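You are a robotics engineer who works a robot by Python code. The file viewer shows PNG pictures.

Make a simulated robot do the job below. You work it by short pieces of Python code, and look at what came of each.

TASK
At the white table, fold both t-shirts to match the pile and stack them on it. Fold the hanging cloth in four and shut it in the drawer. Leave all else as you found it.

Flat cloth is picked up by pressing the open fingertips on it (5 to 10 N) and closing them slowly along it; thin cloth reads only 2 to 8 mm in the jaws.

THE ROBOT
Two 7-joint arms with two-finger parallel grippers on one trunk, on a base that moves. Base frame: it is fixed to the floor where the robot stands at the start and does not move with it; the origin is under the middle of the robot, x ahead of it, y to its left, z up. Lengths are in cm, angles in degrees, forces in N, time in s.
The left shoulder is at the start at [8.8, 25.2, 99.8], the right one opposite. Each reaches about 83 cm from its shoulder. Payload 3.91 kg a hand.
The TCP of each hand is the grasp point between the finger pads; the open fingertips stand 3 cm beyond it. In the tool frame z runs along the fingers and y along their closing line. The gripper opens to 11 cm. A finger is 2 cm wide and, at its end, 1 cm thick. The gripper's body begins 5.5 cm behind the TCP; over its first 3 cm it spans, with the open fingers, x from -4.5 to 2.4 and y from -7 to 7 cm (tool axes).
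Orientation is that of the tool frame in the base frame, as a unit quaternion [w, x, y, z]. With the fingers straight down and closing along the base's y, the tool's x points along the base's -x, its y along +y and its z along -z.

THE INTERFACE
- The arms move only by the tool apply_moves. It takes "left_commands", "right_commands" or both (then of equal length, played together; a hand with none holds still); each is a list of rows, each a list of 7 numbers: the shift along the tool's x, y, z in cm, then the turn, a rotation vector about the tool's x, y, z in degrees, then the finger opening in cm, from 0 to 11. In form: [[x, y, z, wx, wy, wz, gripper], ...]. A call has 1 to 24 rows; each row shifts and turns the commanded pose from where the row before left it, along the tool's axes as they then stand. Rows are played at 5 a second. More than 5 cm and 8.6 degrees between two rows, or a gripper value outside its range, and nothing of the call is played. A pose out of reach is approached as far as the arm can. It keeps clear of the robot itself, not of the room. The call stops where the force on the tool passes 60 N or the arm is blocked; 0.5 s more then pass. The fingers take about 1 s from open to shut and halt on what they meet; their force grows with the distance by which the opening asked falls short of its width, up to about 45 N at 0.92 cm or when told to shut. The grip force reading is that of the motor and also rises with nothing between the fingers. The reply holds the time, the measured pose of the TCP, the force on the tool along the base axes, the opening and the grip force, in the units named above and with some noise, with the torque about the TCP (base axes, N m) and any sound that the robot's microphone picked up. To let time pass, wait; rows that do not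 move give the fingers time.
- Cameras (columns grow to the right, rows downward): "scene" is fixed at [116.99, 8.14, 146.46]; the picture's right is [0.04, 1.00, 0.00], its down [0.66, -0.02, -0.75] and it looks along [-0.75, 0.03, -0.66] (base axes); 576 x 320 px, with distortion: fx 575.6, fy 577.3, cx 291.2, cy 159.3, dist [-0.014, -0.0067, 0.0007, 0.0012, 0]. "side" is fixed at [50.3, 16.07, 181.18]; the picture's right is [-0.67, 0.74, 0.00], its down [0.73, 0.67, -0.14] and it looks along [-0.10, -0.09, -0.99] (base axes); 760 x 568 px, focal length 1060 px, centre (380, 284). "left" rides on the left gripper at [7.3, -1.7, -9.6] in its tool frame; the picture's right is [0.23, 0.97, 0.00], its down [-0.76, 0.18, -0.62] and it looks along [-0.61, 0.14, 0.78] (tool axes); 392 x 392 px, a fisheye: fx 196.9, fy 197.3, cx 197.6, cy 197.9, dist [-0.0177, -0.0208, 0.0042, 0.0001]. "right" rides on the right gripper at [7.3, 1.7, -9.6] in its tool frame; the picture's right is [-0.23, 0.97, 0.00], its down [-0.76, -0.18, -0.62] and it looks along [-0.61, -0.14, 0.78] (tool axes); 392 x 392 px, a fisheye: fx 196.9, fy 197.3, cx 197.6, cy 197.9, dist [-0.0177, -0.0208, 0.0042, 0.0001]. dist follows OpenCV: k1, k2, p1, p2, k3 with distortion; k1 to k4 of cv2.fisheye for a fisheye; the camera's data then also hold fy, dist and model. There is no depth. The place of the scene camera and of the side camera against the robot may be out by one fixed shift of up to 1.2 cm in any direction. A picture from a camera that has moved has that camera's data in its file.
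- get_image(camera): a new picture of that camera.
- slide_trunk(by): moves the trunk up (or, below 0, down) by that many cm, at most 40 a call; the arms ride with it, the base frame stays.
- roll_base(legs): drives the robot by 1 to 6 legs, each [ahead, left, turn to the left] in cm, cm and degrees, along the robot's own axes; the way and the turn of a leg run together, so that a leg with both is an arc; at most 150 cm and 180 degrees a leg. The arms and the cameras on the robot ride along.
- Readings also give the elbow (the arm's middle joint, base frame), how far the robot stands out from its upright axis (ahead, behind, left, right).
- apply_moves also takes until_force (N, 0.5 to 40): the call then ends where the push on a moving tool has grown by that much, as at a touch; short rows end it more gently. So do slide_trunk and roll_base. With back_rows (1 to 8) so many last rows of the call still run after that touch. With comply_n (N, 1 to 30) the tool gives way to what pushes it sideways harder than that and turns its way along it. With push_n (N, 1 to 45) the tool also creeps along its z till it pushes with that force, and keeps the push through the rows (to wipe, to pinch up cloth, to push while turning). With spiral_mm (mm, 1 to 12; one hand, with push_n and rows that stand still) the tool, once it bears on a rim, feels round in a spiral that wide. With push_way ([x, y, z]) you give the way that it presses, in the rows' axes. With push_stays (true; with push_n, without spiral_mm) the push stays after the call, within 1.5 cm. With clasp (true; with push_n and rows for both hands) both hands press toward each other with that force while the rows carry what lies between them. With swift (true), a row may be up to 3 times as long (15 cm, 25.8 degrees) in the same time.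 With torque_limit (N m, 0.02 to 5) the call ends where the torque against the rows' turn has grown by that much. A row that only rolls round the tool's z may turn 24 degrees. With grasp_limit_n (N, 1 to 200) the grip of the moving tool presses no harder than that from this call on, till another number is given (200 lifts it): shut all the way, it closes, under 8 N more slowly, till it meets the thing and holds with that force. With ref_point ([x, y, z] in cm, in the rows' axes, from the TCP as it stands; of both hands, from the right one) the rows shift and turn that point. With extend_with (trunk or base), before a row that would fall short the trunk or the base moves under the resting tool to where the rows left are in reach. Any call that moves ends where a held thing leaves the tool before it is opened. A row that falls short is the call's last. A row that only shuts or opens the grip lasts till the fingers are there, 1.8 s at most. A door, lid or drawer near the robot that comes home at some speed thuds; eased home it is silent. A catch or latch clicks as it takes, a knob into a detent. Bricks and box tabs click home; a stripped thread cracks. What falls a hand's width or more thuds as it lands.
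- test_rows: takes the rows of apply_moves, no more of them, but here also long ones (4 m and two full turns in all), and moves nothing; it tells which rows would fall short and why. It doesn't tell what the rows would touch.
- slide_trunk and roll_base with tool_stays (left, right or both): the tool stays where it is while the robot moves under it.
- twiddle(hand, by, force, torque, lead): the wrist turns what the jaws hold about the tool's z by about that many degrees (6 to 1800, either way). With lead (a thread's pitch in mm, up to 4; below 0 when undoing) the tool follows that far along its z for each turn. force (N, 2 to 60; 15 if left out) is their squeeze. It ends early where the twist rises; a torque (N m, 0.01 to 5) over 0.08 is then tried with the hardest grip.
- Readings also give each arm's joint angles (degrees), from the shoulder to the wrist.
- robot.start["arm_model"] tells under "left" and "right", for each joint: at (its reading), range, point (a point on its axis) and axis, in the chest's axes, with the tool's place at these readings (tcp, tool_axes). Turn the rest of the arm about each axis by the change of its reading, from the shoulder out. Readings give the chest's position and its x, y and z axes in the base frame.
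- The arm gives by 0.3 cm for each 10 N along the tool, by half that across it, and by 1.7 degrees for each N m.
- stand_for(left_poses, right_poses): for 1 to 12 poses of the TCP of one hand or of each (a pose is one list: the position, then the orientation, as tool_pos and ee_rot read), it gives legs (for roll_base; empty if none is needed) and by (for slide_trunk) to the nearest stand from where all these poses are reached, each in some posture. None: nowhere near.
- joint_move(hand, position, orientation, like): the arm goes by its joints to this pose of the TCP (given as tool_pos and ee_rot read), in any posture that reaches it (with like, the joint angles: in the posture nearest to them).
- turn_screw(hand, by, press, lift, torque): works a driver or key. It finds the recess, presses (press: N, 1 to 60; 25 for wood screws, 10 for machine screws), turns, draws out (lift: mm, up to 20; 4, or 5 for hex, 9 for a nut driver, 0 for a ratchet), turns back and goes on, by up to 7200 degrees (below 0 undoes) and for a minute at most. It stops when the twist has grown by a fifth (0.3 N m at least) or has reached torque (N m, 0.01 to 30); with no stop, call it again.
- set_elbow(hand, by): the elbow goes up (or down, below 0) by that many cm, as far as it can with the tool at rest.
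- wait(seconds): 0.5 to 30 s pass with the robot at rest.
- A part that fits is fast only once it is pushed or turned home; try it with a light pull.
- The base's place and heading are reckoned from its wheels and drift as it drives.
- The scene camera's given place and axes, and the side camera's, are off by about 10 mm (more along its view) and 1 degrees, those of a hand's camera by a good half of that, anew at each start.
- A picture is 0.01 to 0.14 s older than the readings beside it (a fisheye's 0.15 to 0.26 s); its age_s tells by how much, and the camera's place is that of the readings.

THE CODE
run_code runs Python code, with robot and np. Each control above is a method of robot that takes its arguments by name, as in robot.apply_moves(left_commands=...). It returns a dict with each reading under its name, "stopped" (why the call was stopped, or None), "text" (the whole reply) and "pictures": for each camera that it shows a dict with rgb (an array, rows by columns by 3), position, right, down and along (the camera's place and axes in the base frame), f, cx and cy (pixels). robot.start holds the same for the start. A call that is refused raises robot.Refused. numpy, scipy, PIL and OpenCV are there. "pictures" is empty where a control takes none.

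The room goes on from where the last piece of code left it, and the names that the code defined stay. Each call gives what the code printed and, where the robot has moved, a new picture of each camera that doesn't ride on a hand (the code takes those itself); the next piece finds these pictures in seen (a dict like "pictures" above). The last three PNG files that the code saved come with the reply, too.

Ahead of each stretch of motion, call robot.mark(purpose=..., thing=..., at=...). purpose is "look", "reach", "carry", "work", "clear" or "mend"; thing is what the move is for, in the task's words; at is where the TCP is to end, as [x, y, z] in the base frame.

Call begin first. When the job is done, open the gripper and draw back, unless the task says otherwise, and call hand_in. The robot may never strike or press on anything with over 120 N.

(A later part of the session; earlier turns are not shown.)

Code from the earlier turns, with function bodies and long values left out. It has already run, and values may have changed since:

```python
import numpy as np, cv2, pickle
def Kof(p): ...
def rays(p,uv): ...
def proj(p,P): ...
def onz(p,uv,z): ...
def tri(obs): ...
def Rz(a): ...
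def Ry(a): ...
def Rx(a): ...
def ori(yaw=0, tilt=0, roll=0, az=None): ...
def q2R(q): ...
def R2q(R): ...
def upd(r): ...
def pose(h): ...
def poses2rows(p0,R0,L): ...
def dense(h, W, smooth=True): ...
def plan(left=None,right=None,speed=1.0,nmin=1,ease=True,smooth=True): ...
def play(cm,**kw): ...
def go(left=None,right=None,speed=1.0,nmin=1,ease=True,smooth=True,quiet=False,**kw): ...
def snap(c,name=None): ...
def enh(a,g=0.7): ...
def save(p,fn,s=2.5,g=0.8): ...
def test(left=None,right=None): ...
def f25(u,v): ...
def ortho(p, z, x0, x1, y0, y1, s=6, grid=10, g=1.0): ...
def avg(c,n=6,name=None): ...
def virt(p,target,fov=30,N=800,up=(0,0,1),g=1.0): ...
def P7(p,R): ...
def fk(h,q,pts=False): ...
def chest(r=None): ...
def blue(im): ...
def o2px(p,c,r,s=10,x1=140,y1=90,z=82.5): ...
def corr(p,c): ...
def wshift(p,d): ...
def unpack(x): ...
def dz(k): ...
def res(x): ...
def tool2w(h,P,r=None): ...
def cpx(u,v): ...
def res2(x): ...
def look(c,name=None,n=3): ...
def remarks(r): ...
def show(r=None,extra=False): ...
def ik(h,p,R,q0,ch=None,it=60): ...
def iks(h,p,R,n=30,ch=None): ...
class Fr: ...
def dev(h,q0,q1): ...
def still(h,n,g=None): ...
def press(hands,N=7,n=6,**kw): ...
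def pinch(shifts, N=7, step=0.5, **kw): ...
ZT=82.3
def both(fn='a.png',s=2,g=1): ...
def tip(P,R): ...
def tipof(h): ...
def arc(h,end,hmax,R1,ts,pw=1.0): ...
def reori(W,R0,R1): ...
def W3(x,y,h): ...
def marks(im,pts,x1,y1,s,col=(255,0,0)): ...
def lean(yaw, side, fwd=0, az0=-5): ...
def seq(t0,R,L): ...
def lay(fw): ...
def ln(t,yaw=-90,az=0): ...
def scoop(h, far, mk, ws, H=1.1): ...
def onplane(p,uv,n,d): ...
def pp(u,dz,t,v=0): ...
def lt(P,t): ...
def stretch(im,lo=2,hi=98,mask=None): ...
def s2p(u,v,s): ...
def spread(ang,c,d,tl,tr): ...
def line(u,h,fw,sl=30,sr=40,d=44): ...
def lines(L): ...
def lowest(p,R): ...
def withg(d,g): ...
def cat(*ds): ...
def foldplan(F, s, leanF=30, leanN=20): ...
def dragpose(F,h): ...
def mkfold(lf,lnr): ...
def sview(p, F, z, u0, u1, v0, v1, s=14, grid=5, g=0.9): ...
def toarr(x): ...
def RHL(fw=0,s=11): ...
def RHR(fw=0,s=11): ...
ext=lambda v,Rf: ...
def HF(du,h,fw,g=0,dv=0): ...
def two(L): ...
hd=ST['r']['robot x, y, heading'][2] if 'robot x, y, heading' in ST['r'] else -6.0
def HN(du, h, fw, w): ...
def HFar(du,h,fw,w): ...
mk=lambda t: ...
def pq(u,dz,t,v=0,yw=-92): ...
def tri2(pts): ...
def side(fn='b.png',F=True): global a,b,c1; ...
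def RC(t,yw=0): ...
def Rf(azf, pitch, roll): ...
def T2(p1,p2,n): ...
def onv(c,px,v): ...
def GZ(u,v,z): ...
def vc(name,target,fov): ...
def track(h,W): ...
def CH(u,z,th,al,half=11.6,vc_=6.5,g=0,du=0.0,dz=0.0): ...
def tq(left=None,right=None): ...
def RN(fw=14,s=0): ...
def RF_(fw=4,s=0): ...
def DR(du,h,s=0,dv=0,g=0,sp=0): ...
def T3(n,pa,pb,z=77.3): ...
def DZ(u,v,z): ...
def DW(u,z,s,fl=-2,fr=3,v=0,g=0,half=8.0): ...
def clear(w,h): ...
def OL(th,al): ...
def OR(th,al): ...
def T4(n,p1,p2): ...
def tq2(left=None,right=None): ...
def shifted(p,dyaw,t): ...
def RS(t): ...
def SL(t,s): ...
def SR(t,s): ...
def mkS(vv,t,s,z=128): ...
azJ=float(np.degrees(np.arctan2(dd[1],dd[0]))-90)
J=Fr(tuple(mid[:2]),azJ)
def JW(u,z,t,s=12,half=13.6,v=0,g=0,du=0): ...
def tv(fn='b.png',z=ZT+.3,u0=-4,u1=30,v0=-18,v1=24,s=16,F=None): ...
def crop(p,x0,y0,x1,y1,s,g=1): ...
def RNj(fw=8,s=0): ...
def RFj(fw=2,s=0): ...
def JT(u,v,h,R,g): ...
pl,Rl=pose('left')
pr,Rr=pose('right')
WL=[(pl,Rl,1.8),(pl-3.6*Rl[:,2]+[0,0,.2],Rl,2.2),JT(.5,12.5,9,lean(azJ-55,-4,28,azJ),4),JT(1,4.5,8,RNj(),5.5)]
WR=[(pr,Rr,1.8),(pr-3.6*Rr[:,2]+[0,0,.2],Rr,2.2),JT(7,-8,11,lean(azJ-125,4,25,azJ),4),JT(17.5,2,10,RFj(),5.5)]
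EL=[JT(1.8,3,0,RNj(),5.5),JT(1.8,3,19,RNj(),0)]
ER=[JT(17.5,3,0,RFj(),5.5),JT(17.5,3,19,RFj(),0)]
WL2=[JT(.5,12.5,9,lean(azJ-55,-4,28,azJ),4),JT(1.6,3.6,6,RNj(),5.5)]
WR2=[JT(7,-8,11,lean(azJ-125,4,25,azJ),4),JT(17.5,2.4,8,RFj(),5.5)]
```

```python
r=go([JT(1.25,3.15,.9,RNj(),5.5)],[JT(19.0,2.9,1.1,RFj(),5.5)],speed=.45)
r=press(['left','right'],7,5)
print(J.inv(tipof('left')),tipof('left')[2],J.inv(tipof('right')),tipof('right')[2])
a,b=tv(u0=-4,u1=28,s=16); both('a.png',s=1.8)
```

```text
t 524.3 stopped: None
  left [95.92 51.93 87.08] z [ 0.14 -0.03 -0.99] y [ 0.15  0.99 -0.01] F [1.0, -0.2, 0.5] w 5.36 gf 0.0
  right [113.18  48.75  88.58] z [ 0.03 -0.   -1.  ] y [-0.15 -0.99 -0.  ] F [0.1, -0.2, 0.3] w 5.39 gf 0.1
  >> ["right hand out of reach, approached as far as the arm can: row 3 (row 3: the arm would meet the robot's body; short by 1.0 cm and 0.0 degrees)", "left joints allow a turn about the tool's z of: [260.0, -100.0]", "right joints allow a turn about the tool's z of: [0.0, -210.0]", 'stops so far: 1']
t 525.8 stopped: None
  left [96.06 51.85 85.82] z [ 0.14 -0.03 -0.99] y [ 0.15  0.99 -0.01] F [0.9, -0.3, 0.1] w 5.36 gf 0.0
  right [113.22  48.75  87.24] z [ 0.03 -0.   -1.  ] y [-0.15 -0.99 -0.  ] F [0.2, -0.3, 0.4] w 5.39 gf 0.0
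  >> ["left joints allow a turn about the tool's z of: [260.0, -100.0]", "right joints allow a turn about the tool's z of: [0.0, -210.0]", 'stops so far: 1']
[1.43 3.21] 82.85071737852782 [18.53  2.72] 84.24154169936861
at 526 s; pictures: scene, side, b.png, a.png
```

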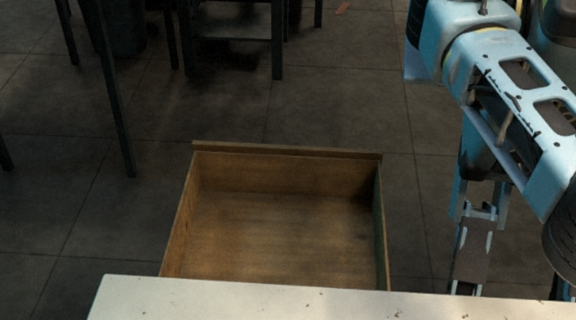

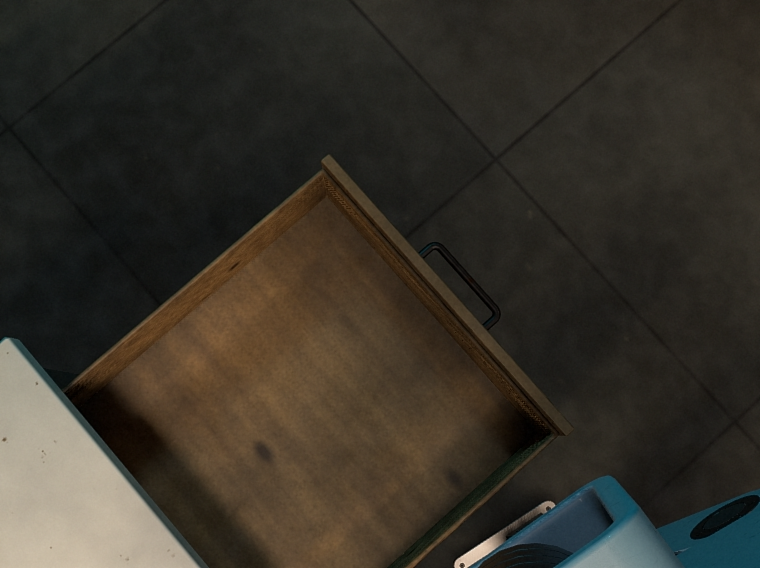

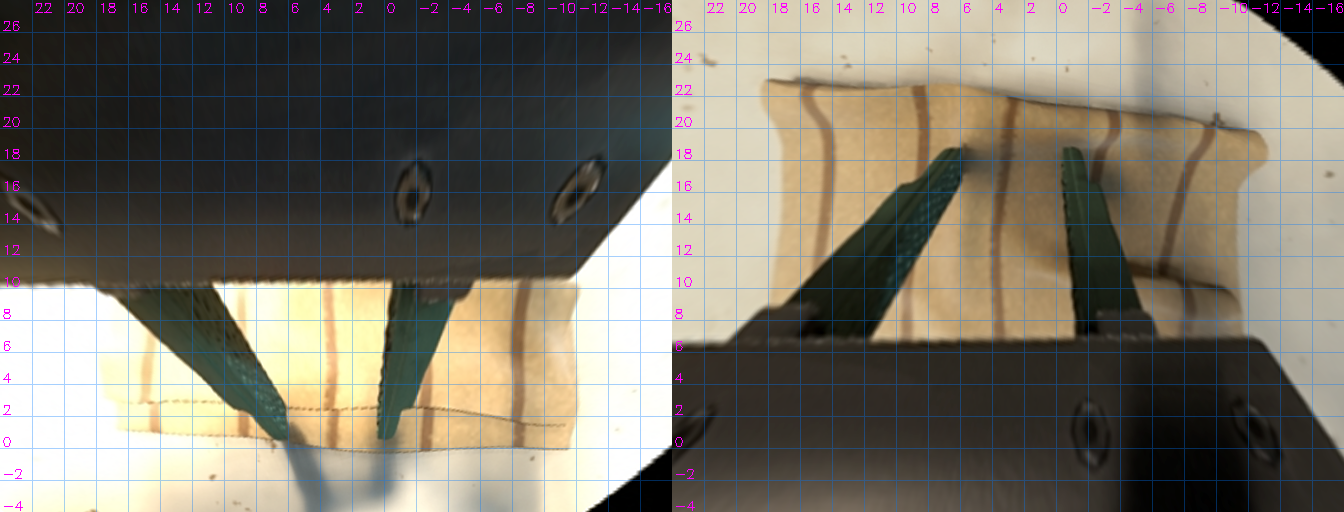

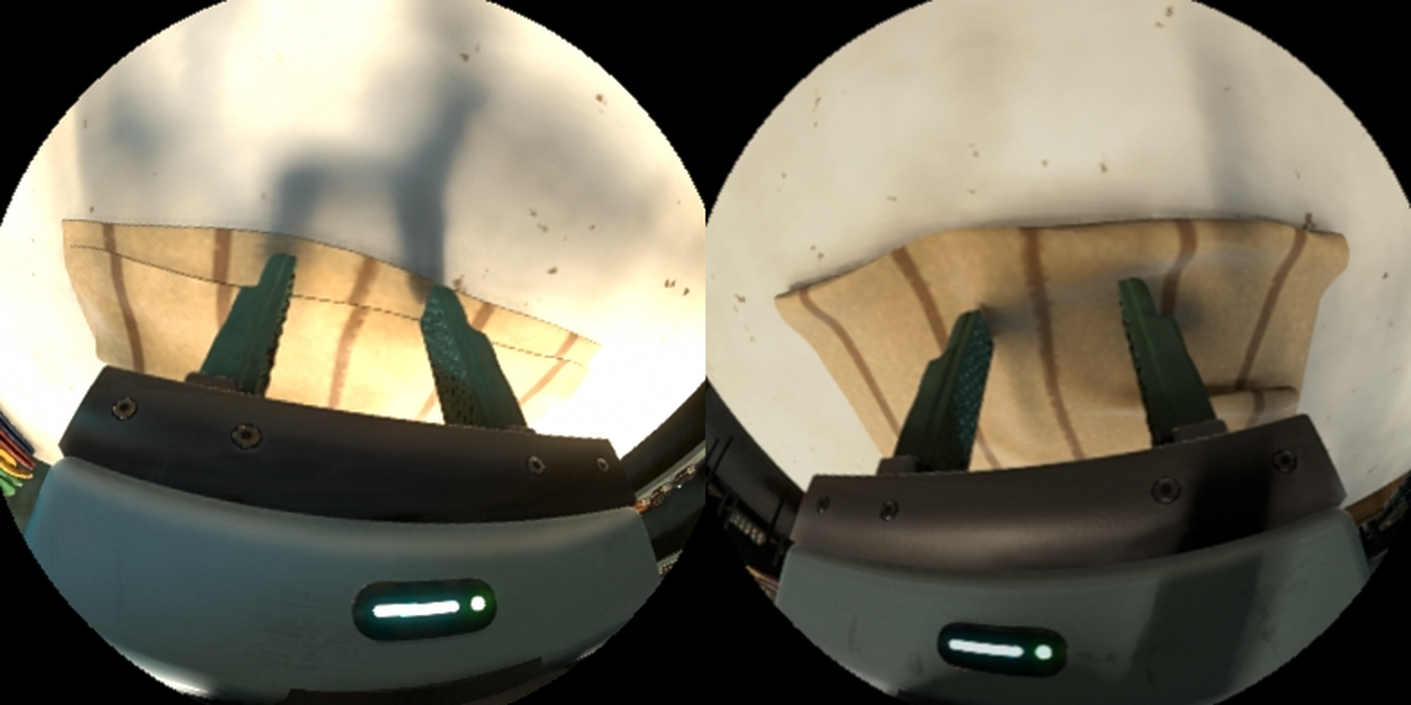

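```python
show(extra=True)
for fw in (2,5,8,11):
    print(fw,tq2([JT(1.4,3.2,.4,RNj(),5.5),JT(1.45,3.2,-.2,RNj(),5.5),JT(1.45,3.2,19,RNj(),0)],[JT(19.1,2.9,1.2,RFj(fw),5.5),JT(19.2,2.9,-.2,RFj(fw),5.5),JT(19.2,2.9,19,RFj(fw),0)]))
    track('right',[JT(19.2,2.9,-.2,RFj(fw),5.5)])
```

```text
t 525.8 stopped: None
  left [96.06 51.85 85.82] z [ 0.14 -0.03 -0.99] y [ 0.15  0.99 -0.01] F [0.9, -0.3, 0.1] w 5.36 gf 0.0
     J [94.4, 22.0, -81.8, 107.3, 62.3, -94.5, 84.8] elb [92.71, 83.09, 102.59]
  right [113.22  48.75  87.24] z [ 0.03 -0.   -1.  ] y [-0.15 -0.99 -0.  ] F [0.2, -0.3, 0.4] w 5.39 gf 0.0
     J [108.6, -18.7, -92.0, 19.6, -93.9, 81.7, 36.5] elb [84.19, 37.3, 110.01]
  base [50.7, 56.12, -11.1] chest [54.96, 54.93, 115.07] trunk [-40.5, 11.0] out [73.0, 29.0, 41.0, 32.0]
  >> ["left joints allow a turn about the tool's z of: [260.0, -100.0]", "right joints allow a turn about the tool's z of: [0.0, -210.0]", 'stops so far: 1']
2 right hand would fall short: row 1, 2, 3 (row 1: the arm is stretched; short by 0.9 cm and 0.0 degrees; no clear posture reaches the last pose from here; it does with the base 10.0 cm ahead and 0.0 to the left; it does with the tool turned by [18.0, -24.0, 1.0
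   [106, -23, -92, 11, -94, 78, 32] 0.028 [83, 40, 109]
5 right hand would fall short: row 3 (row 3: the arm would meet the robot's body; short by 1.2 cm and 0.0 degrees; no clear posture reaches the last pose from here; it does with the base 10.0 cm ahead and 0.0 to the left; it does with the tool turned by [9.0, -1
   [107, -19, -94, 20, -96, 77, 38] 0.001 [84, 37, 109]
8 every row is in reach
   [107, -13, -95, 33, -98, 75, 45] 0.002 [85, 34, 109]
11 every row is in reach
   [108, -10, -96, 41, -101, 73, 51] 0.0 [85, 32, 109]
at 526 s; pictures: scene, side
```

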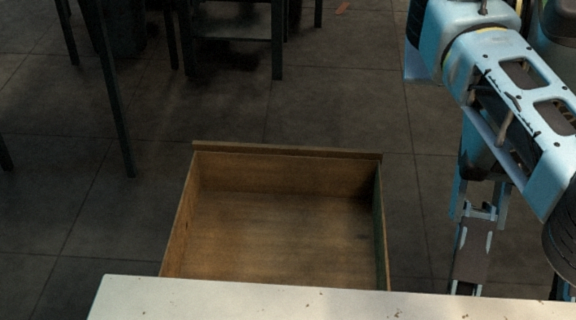

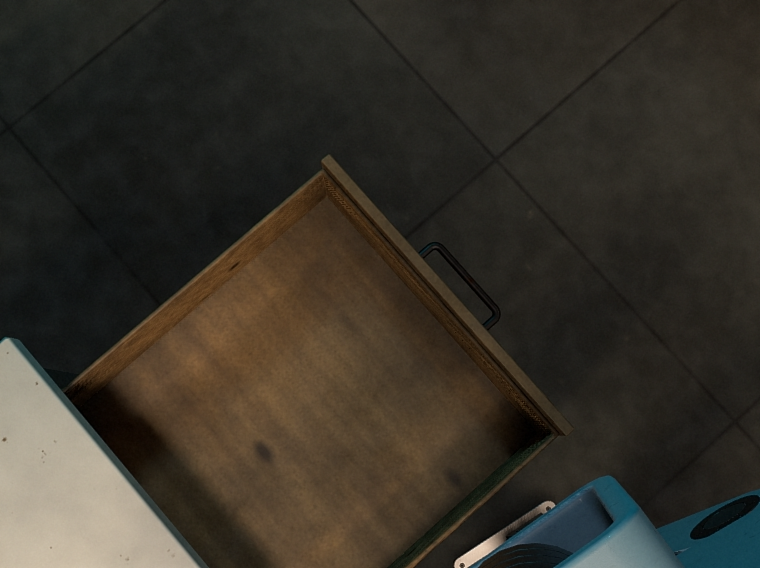

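```python
r=go(None,[JT(19.0,2.9,.8,RFj(8.5),5.5)],speed=.45)
r=press(['left','right'],7,6)
print(J.inv(tipof('left')),tipof('left')[2],J.inv(tipof('right')),tipof('right')[2])
a,b=both('a.png',s=1.8)
```

```text
t 526.7 stopped: None
  left [96.06 51.86 85.82] z [ 0.14 -0.03 -0.99] y [ 0.15  0.99 -0.01] F [1.1, 0.1, 0.2] w 5.36 gf 0.1
  right [113.37  48.92  86.09] z [ 0.15 -0.03 -0.99] y [-0.14 -0.99  0.01] F [-0.1, -0.3, 0.3] w 5.39 gf 0.0
  >> ["right joints allow a turn about the tool's z of: [120.0, -220.0]", 'stops so far: 1']
t 528.0 stopped: None
  left [96.19 51.82 85.2 ] z [ 0.14 -0.03 -0.99] y [ 0.15  0.99 -0.01] F [0.6, 1.0, 8.1] w 5.36 gf 0.0
  right [113.46  48.91  85.49] z [ 0.15 -0.02 -0.99] y [-0.14 -0.99  0.  ] F [0.1, -1.4, 6.8] w 5.36 gf 0.0
  >> ["left joints allow a turn about the tool's z of: [260.0, -100.0]", "right joints allow a turn about the tool's z of: [120.0, -220.0]", 'stops so far: 1']
[1.57 3.2 ] 82.23157045788658 [19.1  2.9] 82.52393647526651
at 528 s; pictures: scene, side, a.png
```

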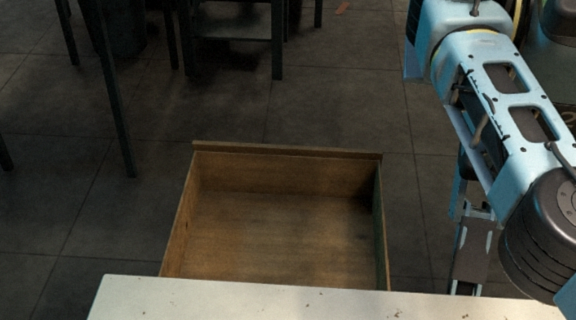

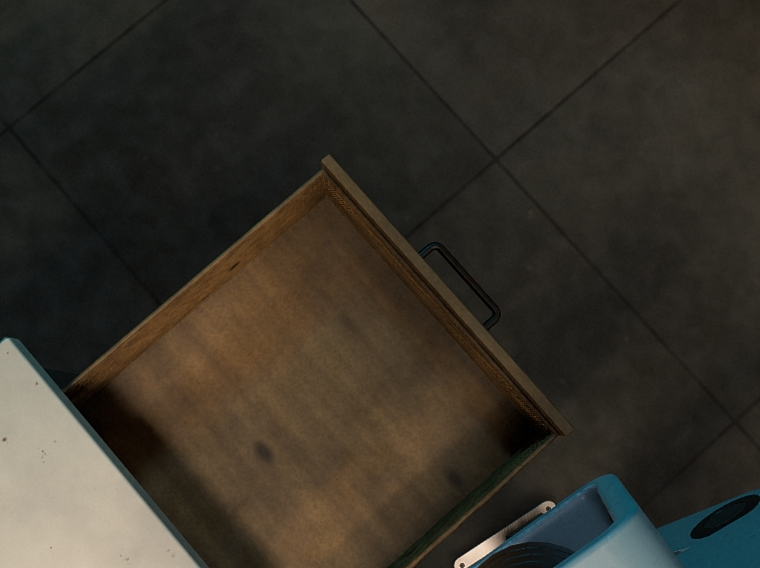

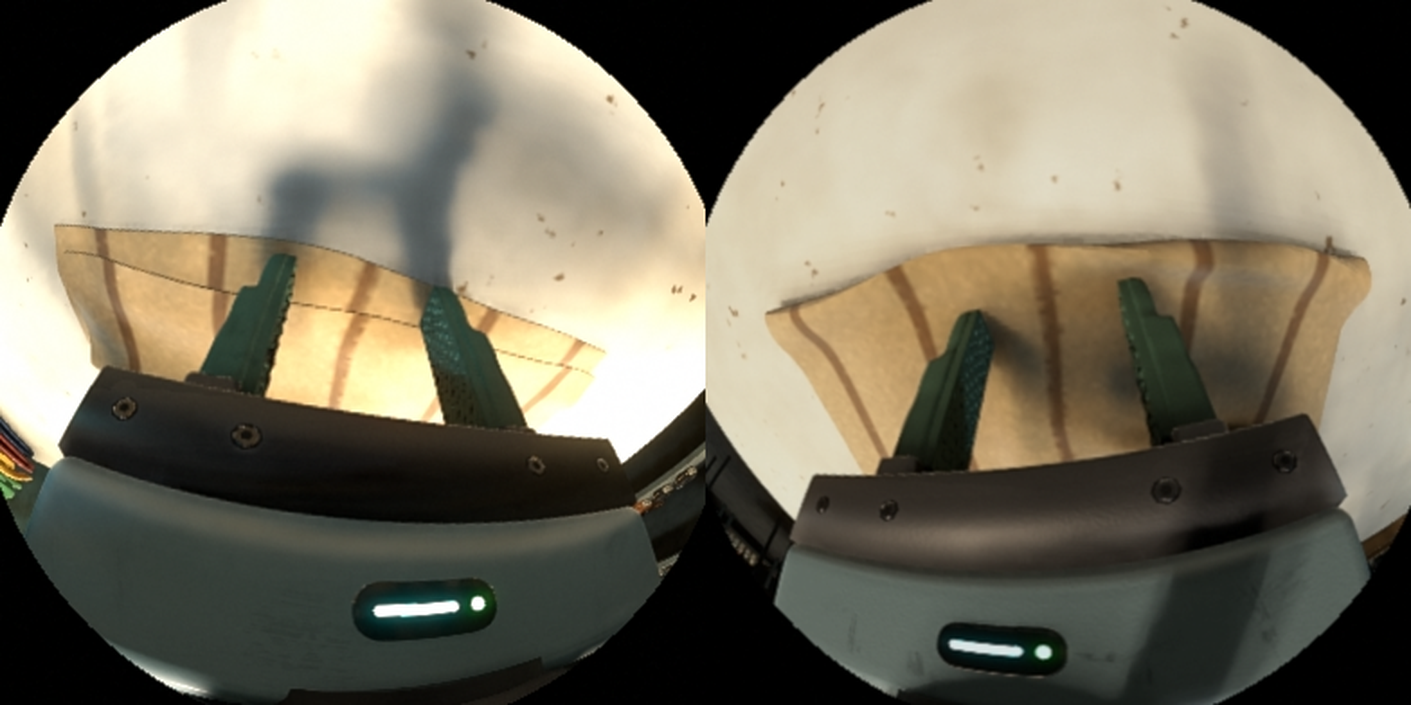

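```python
robot.mark(purpose='work',thing='hanging cloth',at=[float(x) for x in pose('left')[0]])
r=pinch({'left':[0,0,0],'right':[0,0,0]},7)
a,b=both('a.png',s=1.8)
```

```text
t 542.3 stopped: None
  left [96.23 51.77 85.21] z [ 0.14 -0.02 -0.99] y [ 0.15  0.99 -0.  ] F [2.0, 1.1, 7.5] w 0.22 gf 45.3
  right [113.46  48.9   85.48] z [ 0.15 -0.02 -0.99] y [-0.14 -0.99 -0.  ] F [-2.2, -1.4, 8.9] w 0.31 gf 45.0
  >> ["left joints allow a turn about the tool's z of: [260.0, -100.0]", "right joints allow a turn about the tool's z of: [120.0, -220.0]", 'stops so far: 1']
at 542 s; pictures: scene, side, a.png
```

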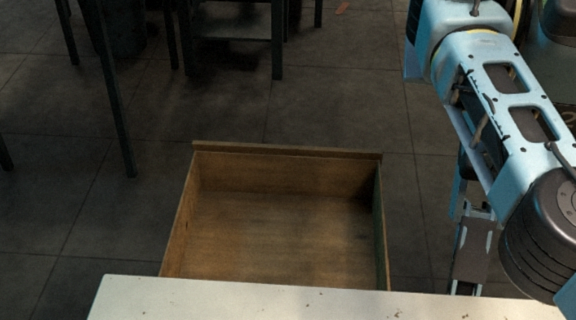

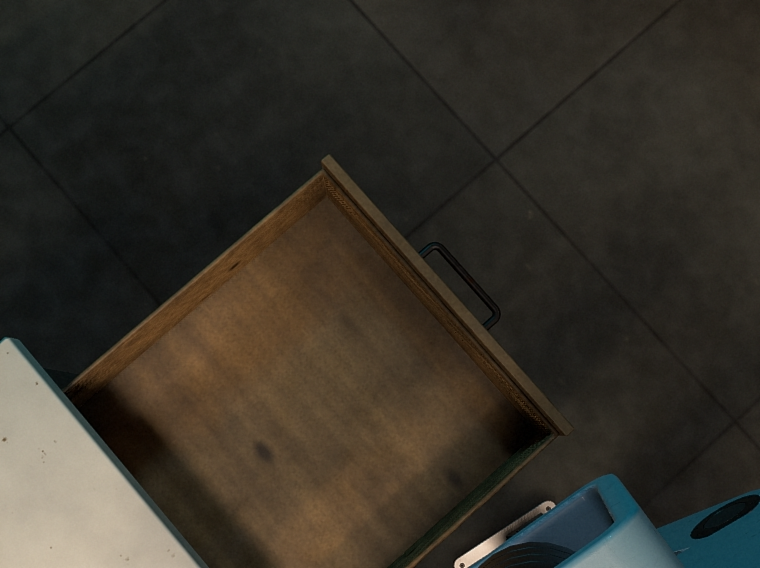

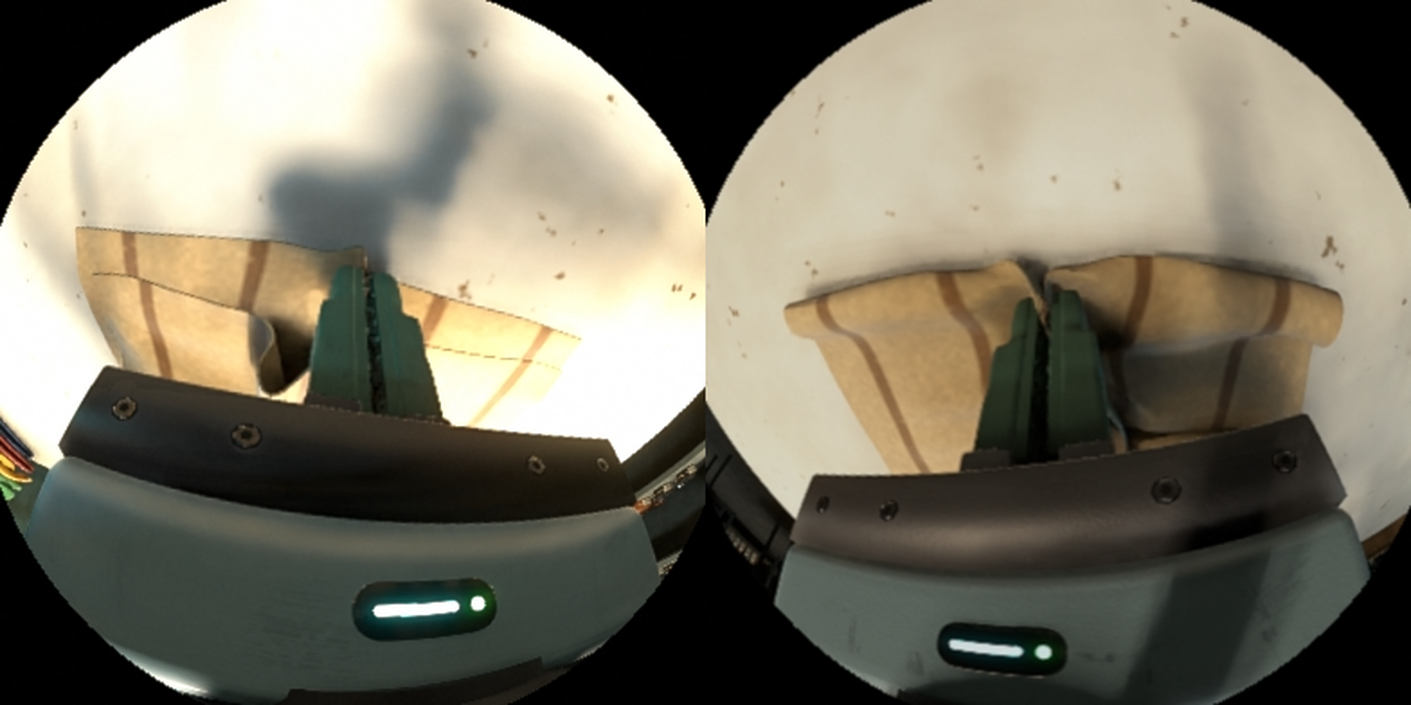

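```python
def LF(h,sp=0,dv=0): return JT(1.62-sp,3.15+dv,h,RNj(8),0),JT(19.08+sp,2.9+dv,h+.2,RFj(8.5),0)
robot.mark(purpose='work',thing='hanging cloth',at=[float(x) for x in LF(17)[0][0]])
r=go(*two([LF(3,-.05),LF(9,-.05)]),speed=.3)
a,b=both('a.png',s=1.8)
```

```text
t 544.7 stopped: None
  left [96.34 51.77 93.94] z [ 0.13 -0.02 -0.99] y [ 0.15  0.99 -0.  ] F [1.1, -0.1, 0.1] w 0.22 gf 45.0
  right [113.46  49.    94.11] z [ 0.15 -0.02 -0.99] y [-0.15 -0.99 -0.  ] F [0.1, -0.2, 0.2] w 0.31 gf 44.4
  >> ["left joints allow a turn about the tool's z of: [260.0, -90.0]", "right joints allow a turn about the tool's z of: [120.0, -220.0]", 'stops so far: 1']
at 545 s; pictures: scene, side, a.png
```

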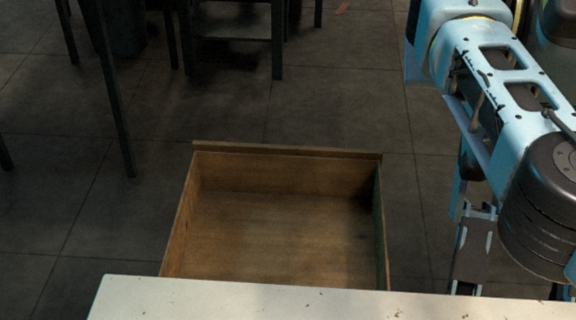

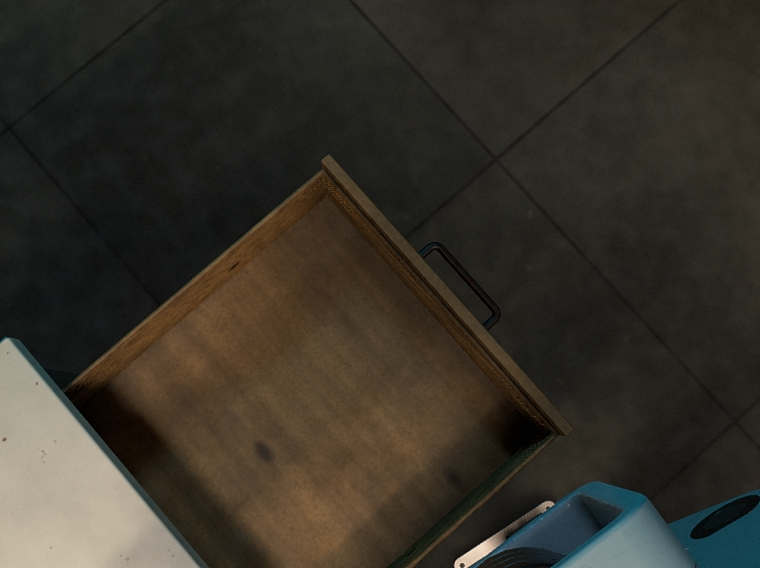

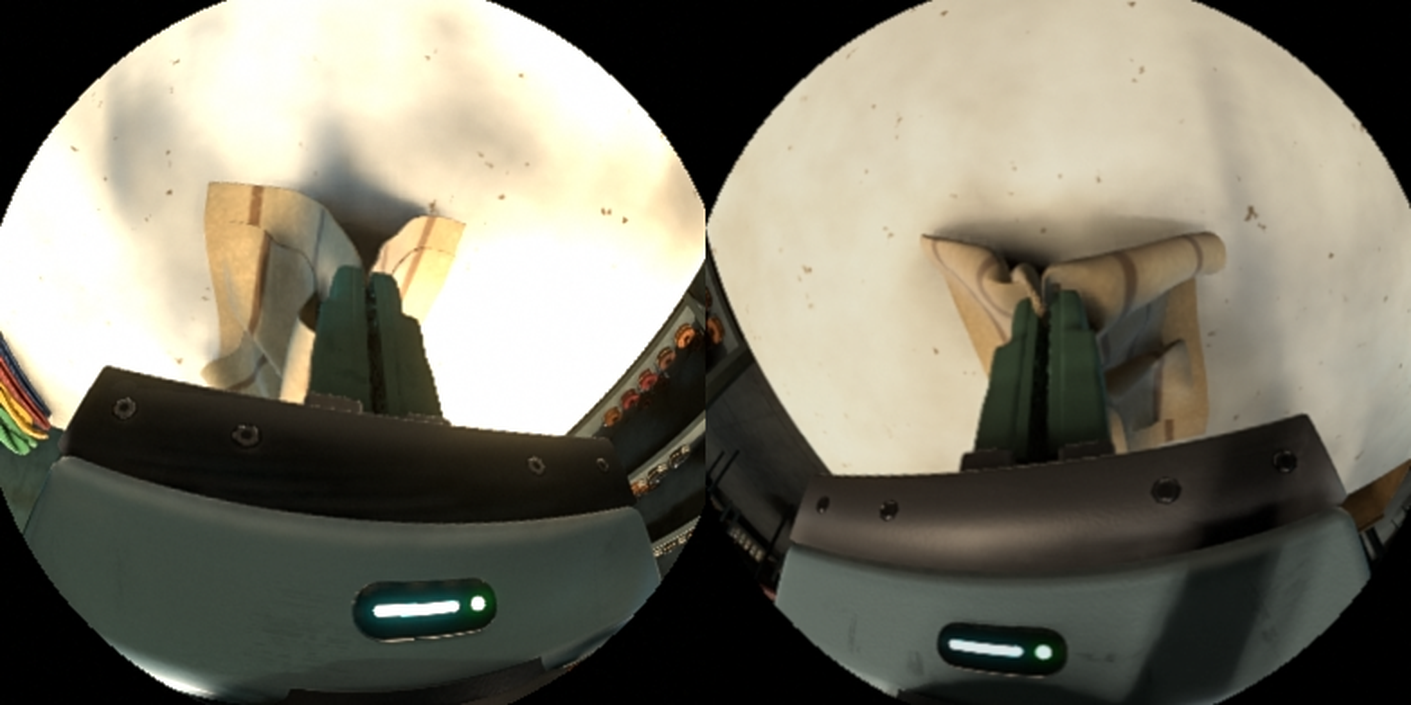

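```python
r=go(*two([LF(18.5,-.05)]),speed=.35)
a,b=both('a.png',s=1.8)
crop(a,110,90,280,250,6,1.2).save('b.png'); crop(b,110,90,280,270,6,.8).save('c.png')
```

```text
t 546.7 stopped: None
  left [ 96.2   51.76 103.77] z [ 0.14 -0.02 -0.99] y [0.15 0.99 0.  ] F [0.9, -0.2, 0.2] w 0.22 gf 45.2
  right [113.46  49.   103.95] z [ 0.14 -0.03 -0.99] y [-0.15 -0.99  0.01] F [0.0, 0.1, -0.1] w 0.31 gf 44.5
  >> ["left joints allow a turn about the tool's z of: [200.0, -80.0]", "right joints allow a turn about the tool's z of: [120.0, -210.0]", 'stops so far: 1']
at 548 s; pictures: scene, side, a.png, b.png, c.png
```

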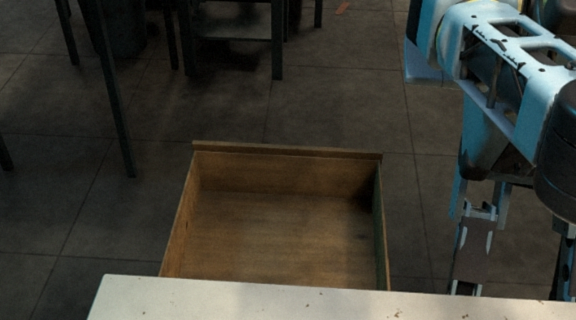

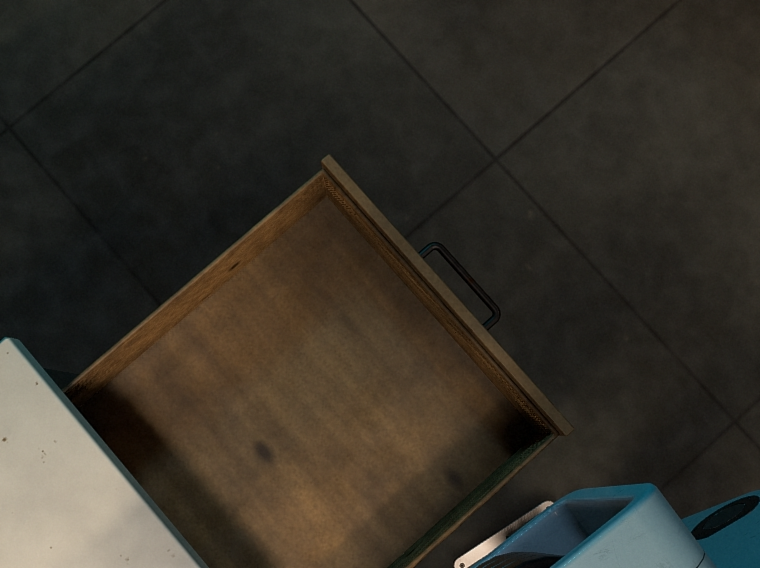

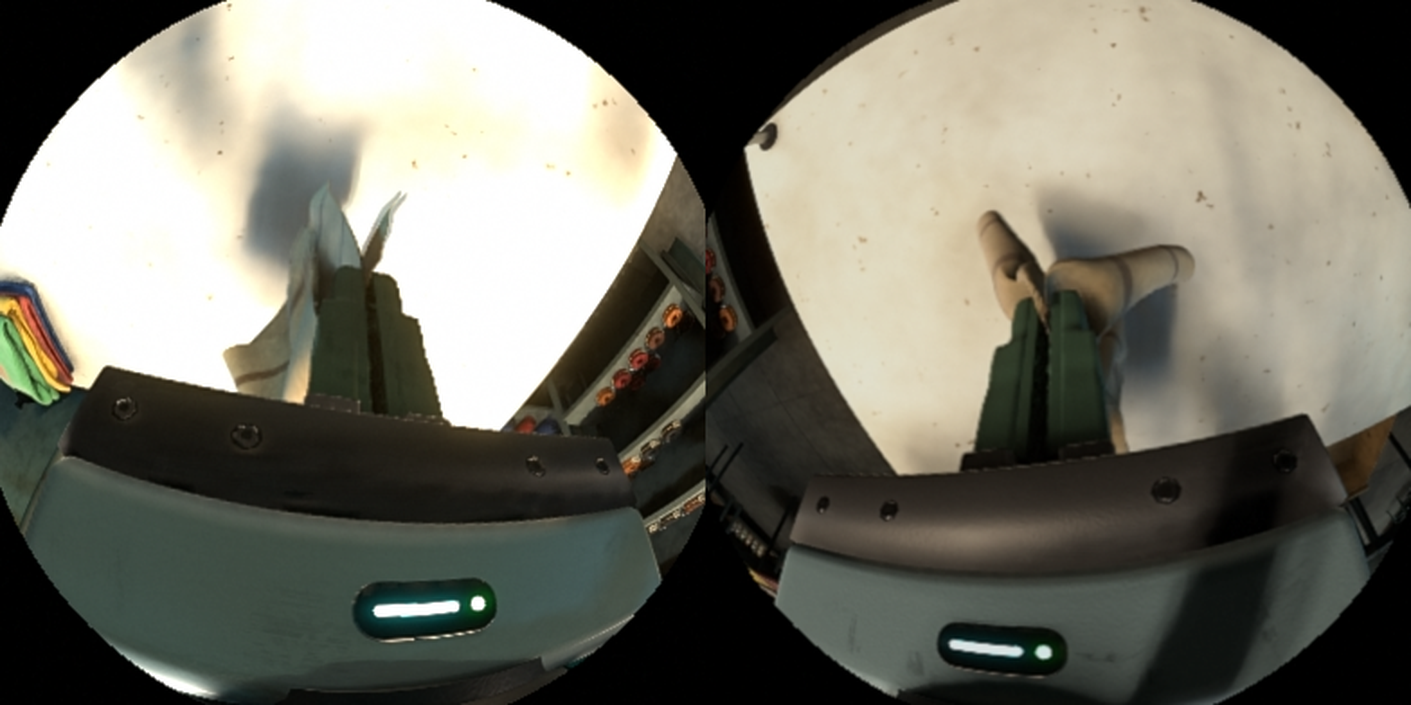

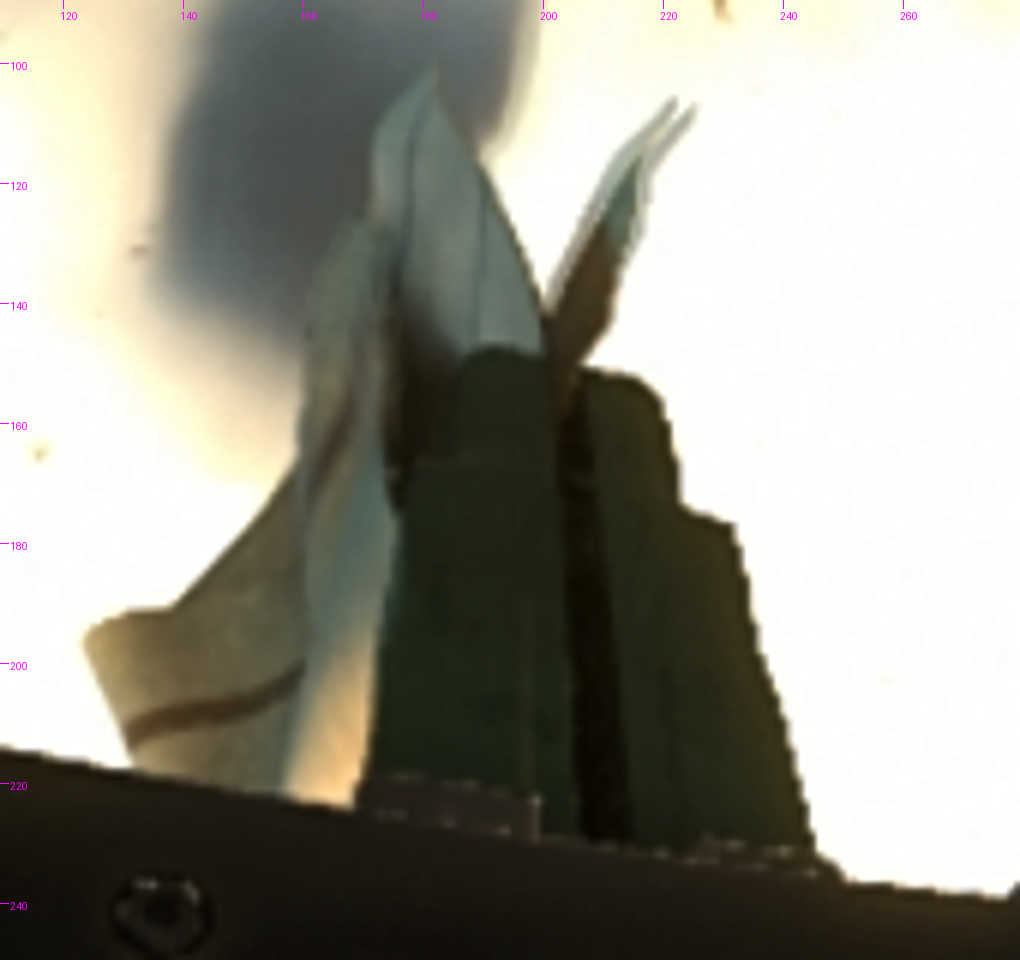

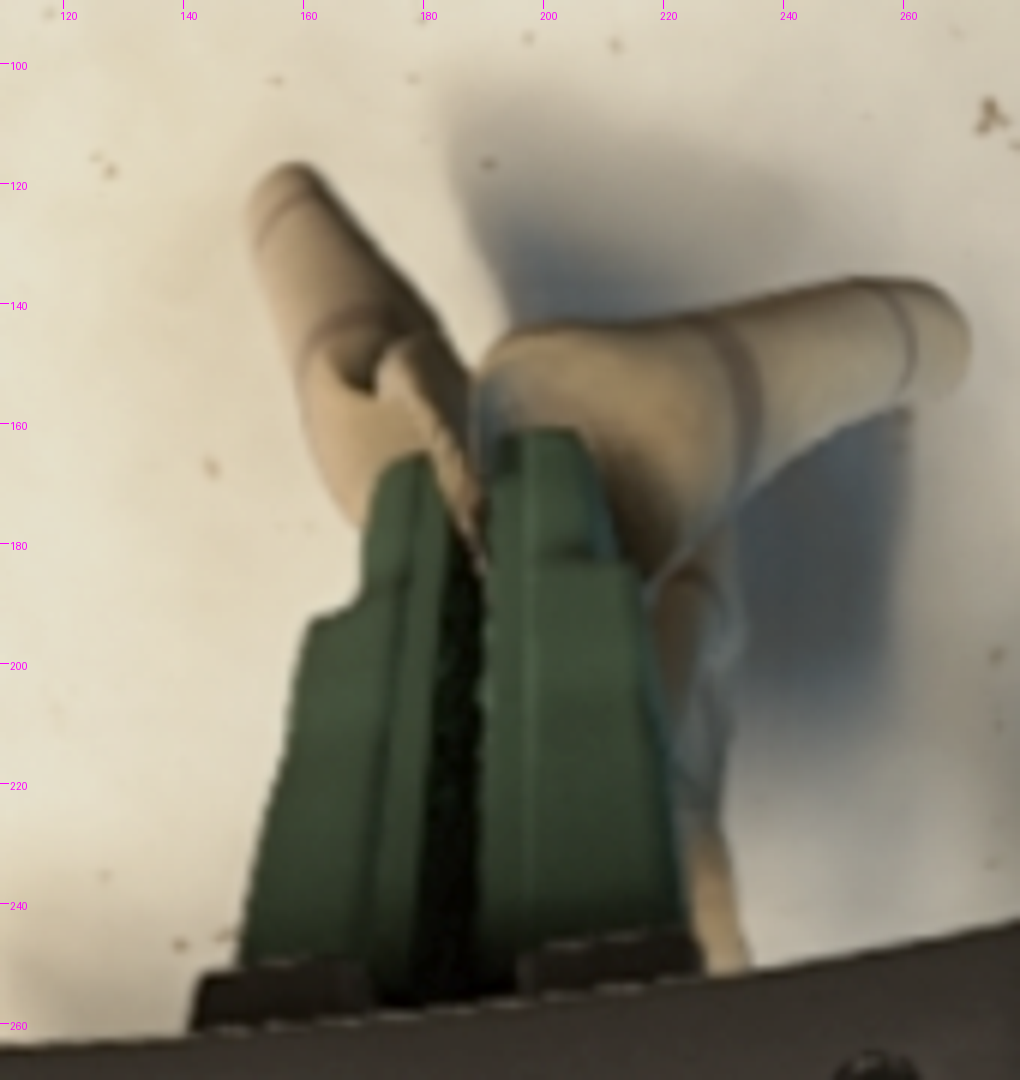

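```python
a,b=look('left',n=3),look('right',n=3)
def JJ(X): return np.round([*J.inv(X),X[2]-ZT],1)
print('tips',JJ(tipof('left')),JJ(tipof('right')),'cams',JJ(a['position']),JJ(b['position']))
X,e=tri([(a,(124,195)),(b,(268,146))]); print('tube tip',JJ(X),e)
def onu(p,px,u):
    d=rays(p,np.array(px,float))[0]; o=np.array(p['position']); s_=(u-J.inv(o)[0])/(d@Rz(azJ)[:,0]); return o+s_*d
for nm,px in (('R tube tip',(266,140)),('R stripe1',(258,138)),('R stripe2',(229,144)),('root',(195,146)),('L tube tip',(159,117))):
    print(nm,[JJ(onu(b,px,u)).tolist() for u in (19,20.5,22)])
for nm,px in (('near R corner',(181,100)),('near L corner',(222,106))):
    print(nm,[JJ(onu(a,px,u)).tolist() for u in (-1,0,1,2)])
# lengths along the rays
for px in ((266,140),(159,117)):
    d=rays(b,np.array(px,float))[0]; o=np.array(b['position'])
    print([ (JJ(o+s*d).tolist(), round(float(np.linalg.norm(o+s*d-tipof('right'))),1)) for s in (18,20,22,24,26)])
```

```text
tips [ 1.6  3.2 18.5] [19.1  3.  18.7] cams [-6.8  1.4 29.9] [24.6  0.7 31.5]
tube tip [17.2 -5.8  9.6] [0.19, 0.19]
R tube tip [[19.0, -4.5, 12.9], [20.5, -3.1, 17.9], [22.0, -1.7, 22.8]]
R stripe1 [[19.0, -3.9, 11.8], [20.5, -2.7, 17.0], [22.0, -1.5, 22.3]]
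R stripe2 [[19.0, -0.7, 12.2], [20.5, -0.4, 17.4], [22.0, 0.0, 22.5]]
root [[19.0, 2.8, 10.5], [20.5, 2.3, 16.1], [22.0, 1.7, 21.7]]
L tube tip [[19.0, 19.8, -46.4], [20.5, 14.7, -25.7], [22.0, 9.6, -5.0]]
near R corner [[-1.0, 0.8, 13.7], [0.0, 0.7, 10.9], [1.0, 0.6, 8.1], [2.0, 0.5, 5.4]]
near L corner [[-1.0, 4.4, 12.9], [0.0, 5.0, 10.0], [1.0, 5.5, 7.1], [2.0, 6.0, 4.2]]
[([19.6, -3.9, 14.9], 7.9), ([19.0, -4.4, 13.0], 9.3), ([18.5, -5.0, 11.2], 10.9), ([17.9, -5.5, 9.3], 12.7), ([17.3, -6.0, 7.5], 14.5)]
[([23.4, 5.0, 14.1], 6.6), ([23.2, 5.4, 12.1], 8.2), ([23.1, 5.9, 10.2], 9.9), ([23.0, 6.4, 8.2], 11.7), ([22.8, 6.9, 6.3], 13.5)]
at 548 s; pictures: none, as the robot has not moved
```

```python
import inspect
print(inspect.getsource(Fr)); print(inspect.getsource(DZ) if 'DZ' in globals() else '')
bx=np.array([50.7,56.12]); hd=-11.1
def virtD(delta,base=(-23,46.5)):
    az=hd+90-delta; o=bx-Rz(az)[:2,:2]@np.array(base)
    return az,o
def DWv(az,o,u,z,s,fl,fr,v=0,g=0,half=8.73):
    L=lean(az-90,s,fl,az-90); R=lean(az-270,s,fr,az-90)
    P=lambda u,v,z: np.array([*(o+Rz(az)[:2,:2]@np.array([u,v])),z])
    return (tip(P(u,v+half,z),L),L,g),(tip(P(u,v-half,z),R),R,g)
for delta in (0,6,12,18):
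    az,o=virtD(delta)
    for v in (0,-2):
        W=[DWv(az,o,-20,98,-3,4,6,v-2),DWv(az,o,-21,86,-8,0,4,v),DWv(az,o,-26,80,-15,-2,3,v),DWv(az,o,-22,77.5,-18,-2,3,v),DWv(az,o,-17.5,74.5,-18,-2,3,v),DWv(az,o,-13.5,70,-15,-2,3,v),DWv(az,o,-13.5,86,-5,-2,3,v)]
        print(delta,v,tq2(*two(W))[:230])
```

```text
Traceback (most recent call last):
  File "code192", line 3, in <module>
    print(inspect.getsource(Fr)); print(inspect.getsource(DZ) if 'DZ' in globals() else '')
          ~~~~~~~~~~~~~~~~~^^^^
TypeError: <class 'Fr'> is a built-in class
at 548 s; pictures: none, as the robot has not moved
```

```python
bx=np.array([50.7,56.12]); hd=-11.1
def virtD(delta,base=(-23,46.5)):
    az=hd+90-delta; o=bx-Rz(az)[:2,:2]@np.array(base)
    return az,o
def DWv(az,o,u,z,s,fl,fr,v=0,g=0,half=8.73):
    L=lean(az-90,s,fl,az-90); R=lean(az-270,s,fr,az-90)
    P=lambda u,v,z: np.array([*(o+Rz(az)[:2,:2]@np.array([u,v])),z])
    return (tip(P(u,v+half,z),L),L,g),(tip(P(u,v-half,z),R),R,g)
for delta in (0,6,12,18):
    az,o=virtD(delta)
    for v in (0,-2):
        W=[DWv(az,o,-20,98,-3,4,6,v-2),DWv(az,o,-21,86,-8,0,4,v),DWv(az,o,-26,80,-15,-2,3,v),DWv(az,o,-22,77.5,-18,-2,3,v),DWv(az,o,-17.5,74.5,-18,-2,3,v),DWv(az,o,-13.5,70,-15,-2,3,v),DWv(az,o,-13.5,86,-5,-2,3,v)]
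        print(delta,v,tq2(*two(W))[:230])
```

```text
0 0 right hand would fall short: row 5, 6, 7 (row 5: the arm would meet the robot's body; short by 2.0 cm and 0.0 degrees; no clear posture reaches the last pose from here; it does with the base 0.0 cm ahead and 10.0 to the left; it d
0 -2 right hand would fall short: row 5, 6, 7 (row 5: the arm would meet the robot's body; short by 3.7 cm and 0.0 degrees; no clear posture reaches the last pose from here; it does with the base 0.0 cm ahead and 10.0 to the left; it d
6 0 right hand would fall short: row 6 (row 6: the arm would meet the robot's body; short by 2.2 cm and 1.0 degrees; the last pose is in reach with the trunk moved by -15.0 cm; with extend_with the robot looks for a place from which t
6 -2 right hand would fall short: row 6, 7 (row 6: the arm would meet the robot's body; short by 4.5 cm and 3.0 degrees; the last pose is in reach with the trunk moved by -10.0 cm; with extend_with the robot looks for a place from whic
12 0 every row is in reach
12 -2 every row is in reach
18 0 every row is in reach
18 -2 every row is in reach
at 548 s; pictures: scene, side
```

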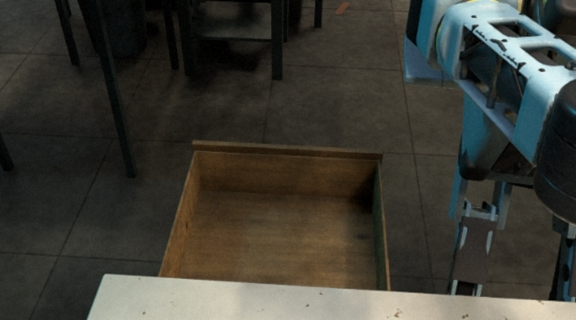

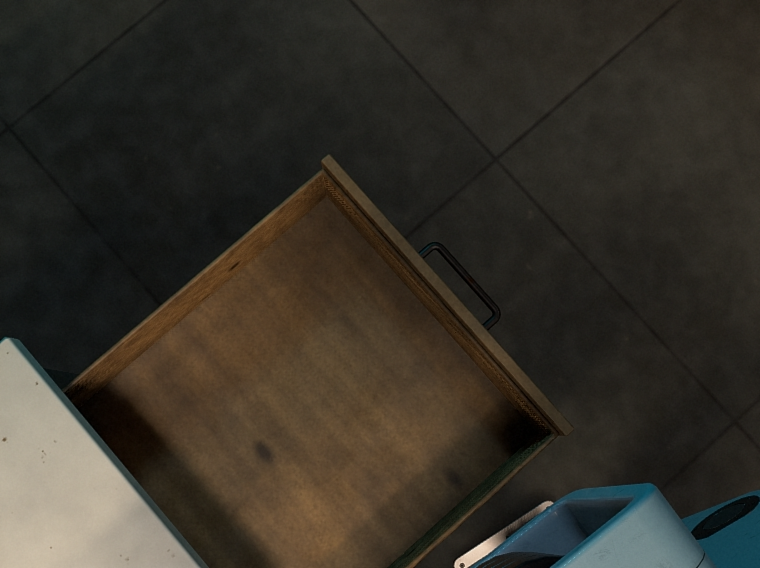

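```python
az,o=virtD(15)
W=[DWv(az,o,-20,98,-3,4,6,-2),DWv(az,o,-21,86,-8,0,4),DWv(az,o,-26,80,-15,-2,3),DWv(az,o,-22,77.5,-18,-2,3),DWv(az,o,-17.5,74.5,-18,-2,3),DWv(az,o,-13.5,70,-15,-2,3),DWv(az,o,-13.5,86,-5,-2,3)]
track('left',two(W)[0]); track('right',two(W)[1])
pl=pose('left')[0]; tgt=np.array([*(bx+Rz(-67)[:2,:2]@(pl[:2]-bx)),pl[2]])
robot.mark(purpose='carry',thing='hanging cloth',at=[float(x) for x in tgt])
r=upd(robot.roll_base(legs=[[0,0,-67]])); show(r,extra=True)
a,b=both('a.png',s=1.8)
```

```text
[117, 5, -81, 103, 89, -95, 83] 0.0 [94, 73, 115]
   [104, 7, -89, 105, 79, -84, 82] 0.0 [94, 74, 107]
   [96, 3, -92, 97, 74, -75, 79] 0.001 [92, 72, 103]
   [93, 11, -93, 100, 73, -70, 74] 0.001 [92, 77, 101]
   [91, 17, -94, 101, 72, -67, 69] 0.001 [92, 81, 100]
   [89, 21, -97, 98, 70, -65, 65] 0.001 [91, 83, 99]
   [105, 17, -90, 109, 82, -86, 77] 0.0 [94, 80, 108]
   [122, 24, -90, 87, -91, 95, 78] 0.0 [81, 13, 118]
   [113, 23, -97, 88, -98, 89, 82] 0.0 [81, 14, 112]
   [109, 25, -102, 87, -102, 89, 80] 0.001 [80, 13, 110]
   [106, 15, -103, 76, -102, 89, 80] 0.001 [82, 18, 108]
   [103, 5, -104, 63, -103, 87, 77] 0.002 [84, 23, 106]
   [97, -3, -104, 47, -104, 81, 72] 0.0 [83, 29, 103]
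   [111, 11, -94, 75, -97, 88, 80] 0.0 [84, 20, 111]
t 551.2 stopped: None
  left [ 66.77  12.93 103.74] z [ 0.04 -0.13 -0.99] y [0.96 0.29 0.  ] F [0.1, -1.2, 0.1] w 0.22 gf 45.5
     J [119.7, 21.5, -79.7, 107.3, 88.4, -99.9, 87.8] elb [93.81, 27.59, 116.82]
  right [ 71.76  -3.81 103.89] z [ 0.04 -0.14 -0.99] y [-0.95 -0.3   0.01] F [-0.1, -0.2, 0.2] w 0.31 gf 44.8
     J [124.3, -11.8, -88.0, 36.3, -91.7, 91.1, 45.5] elb [45.21, 15.2, 119.0]
  base [50.28, 55.84, -75.5] chest [51.74, 51.51, 115.22] trunk [-40.6, 10.8] out [72.0, 29.0, 41.0, 32.0]
  >> ['stops so far: 1']
at 552 s; pictures: scene, side, a.png
```

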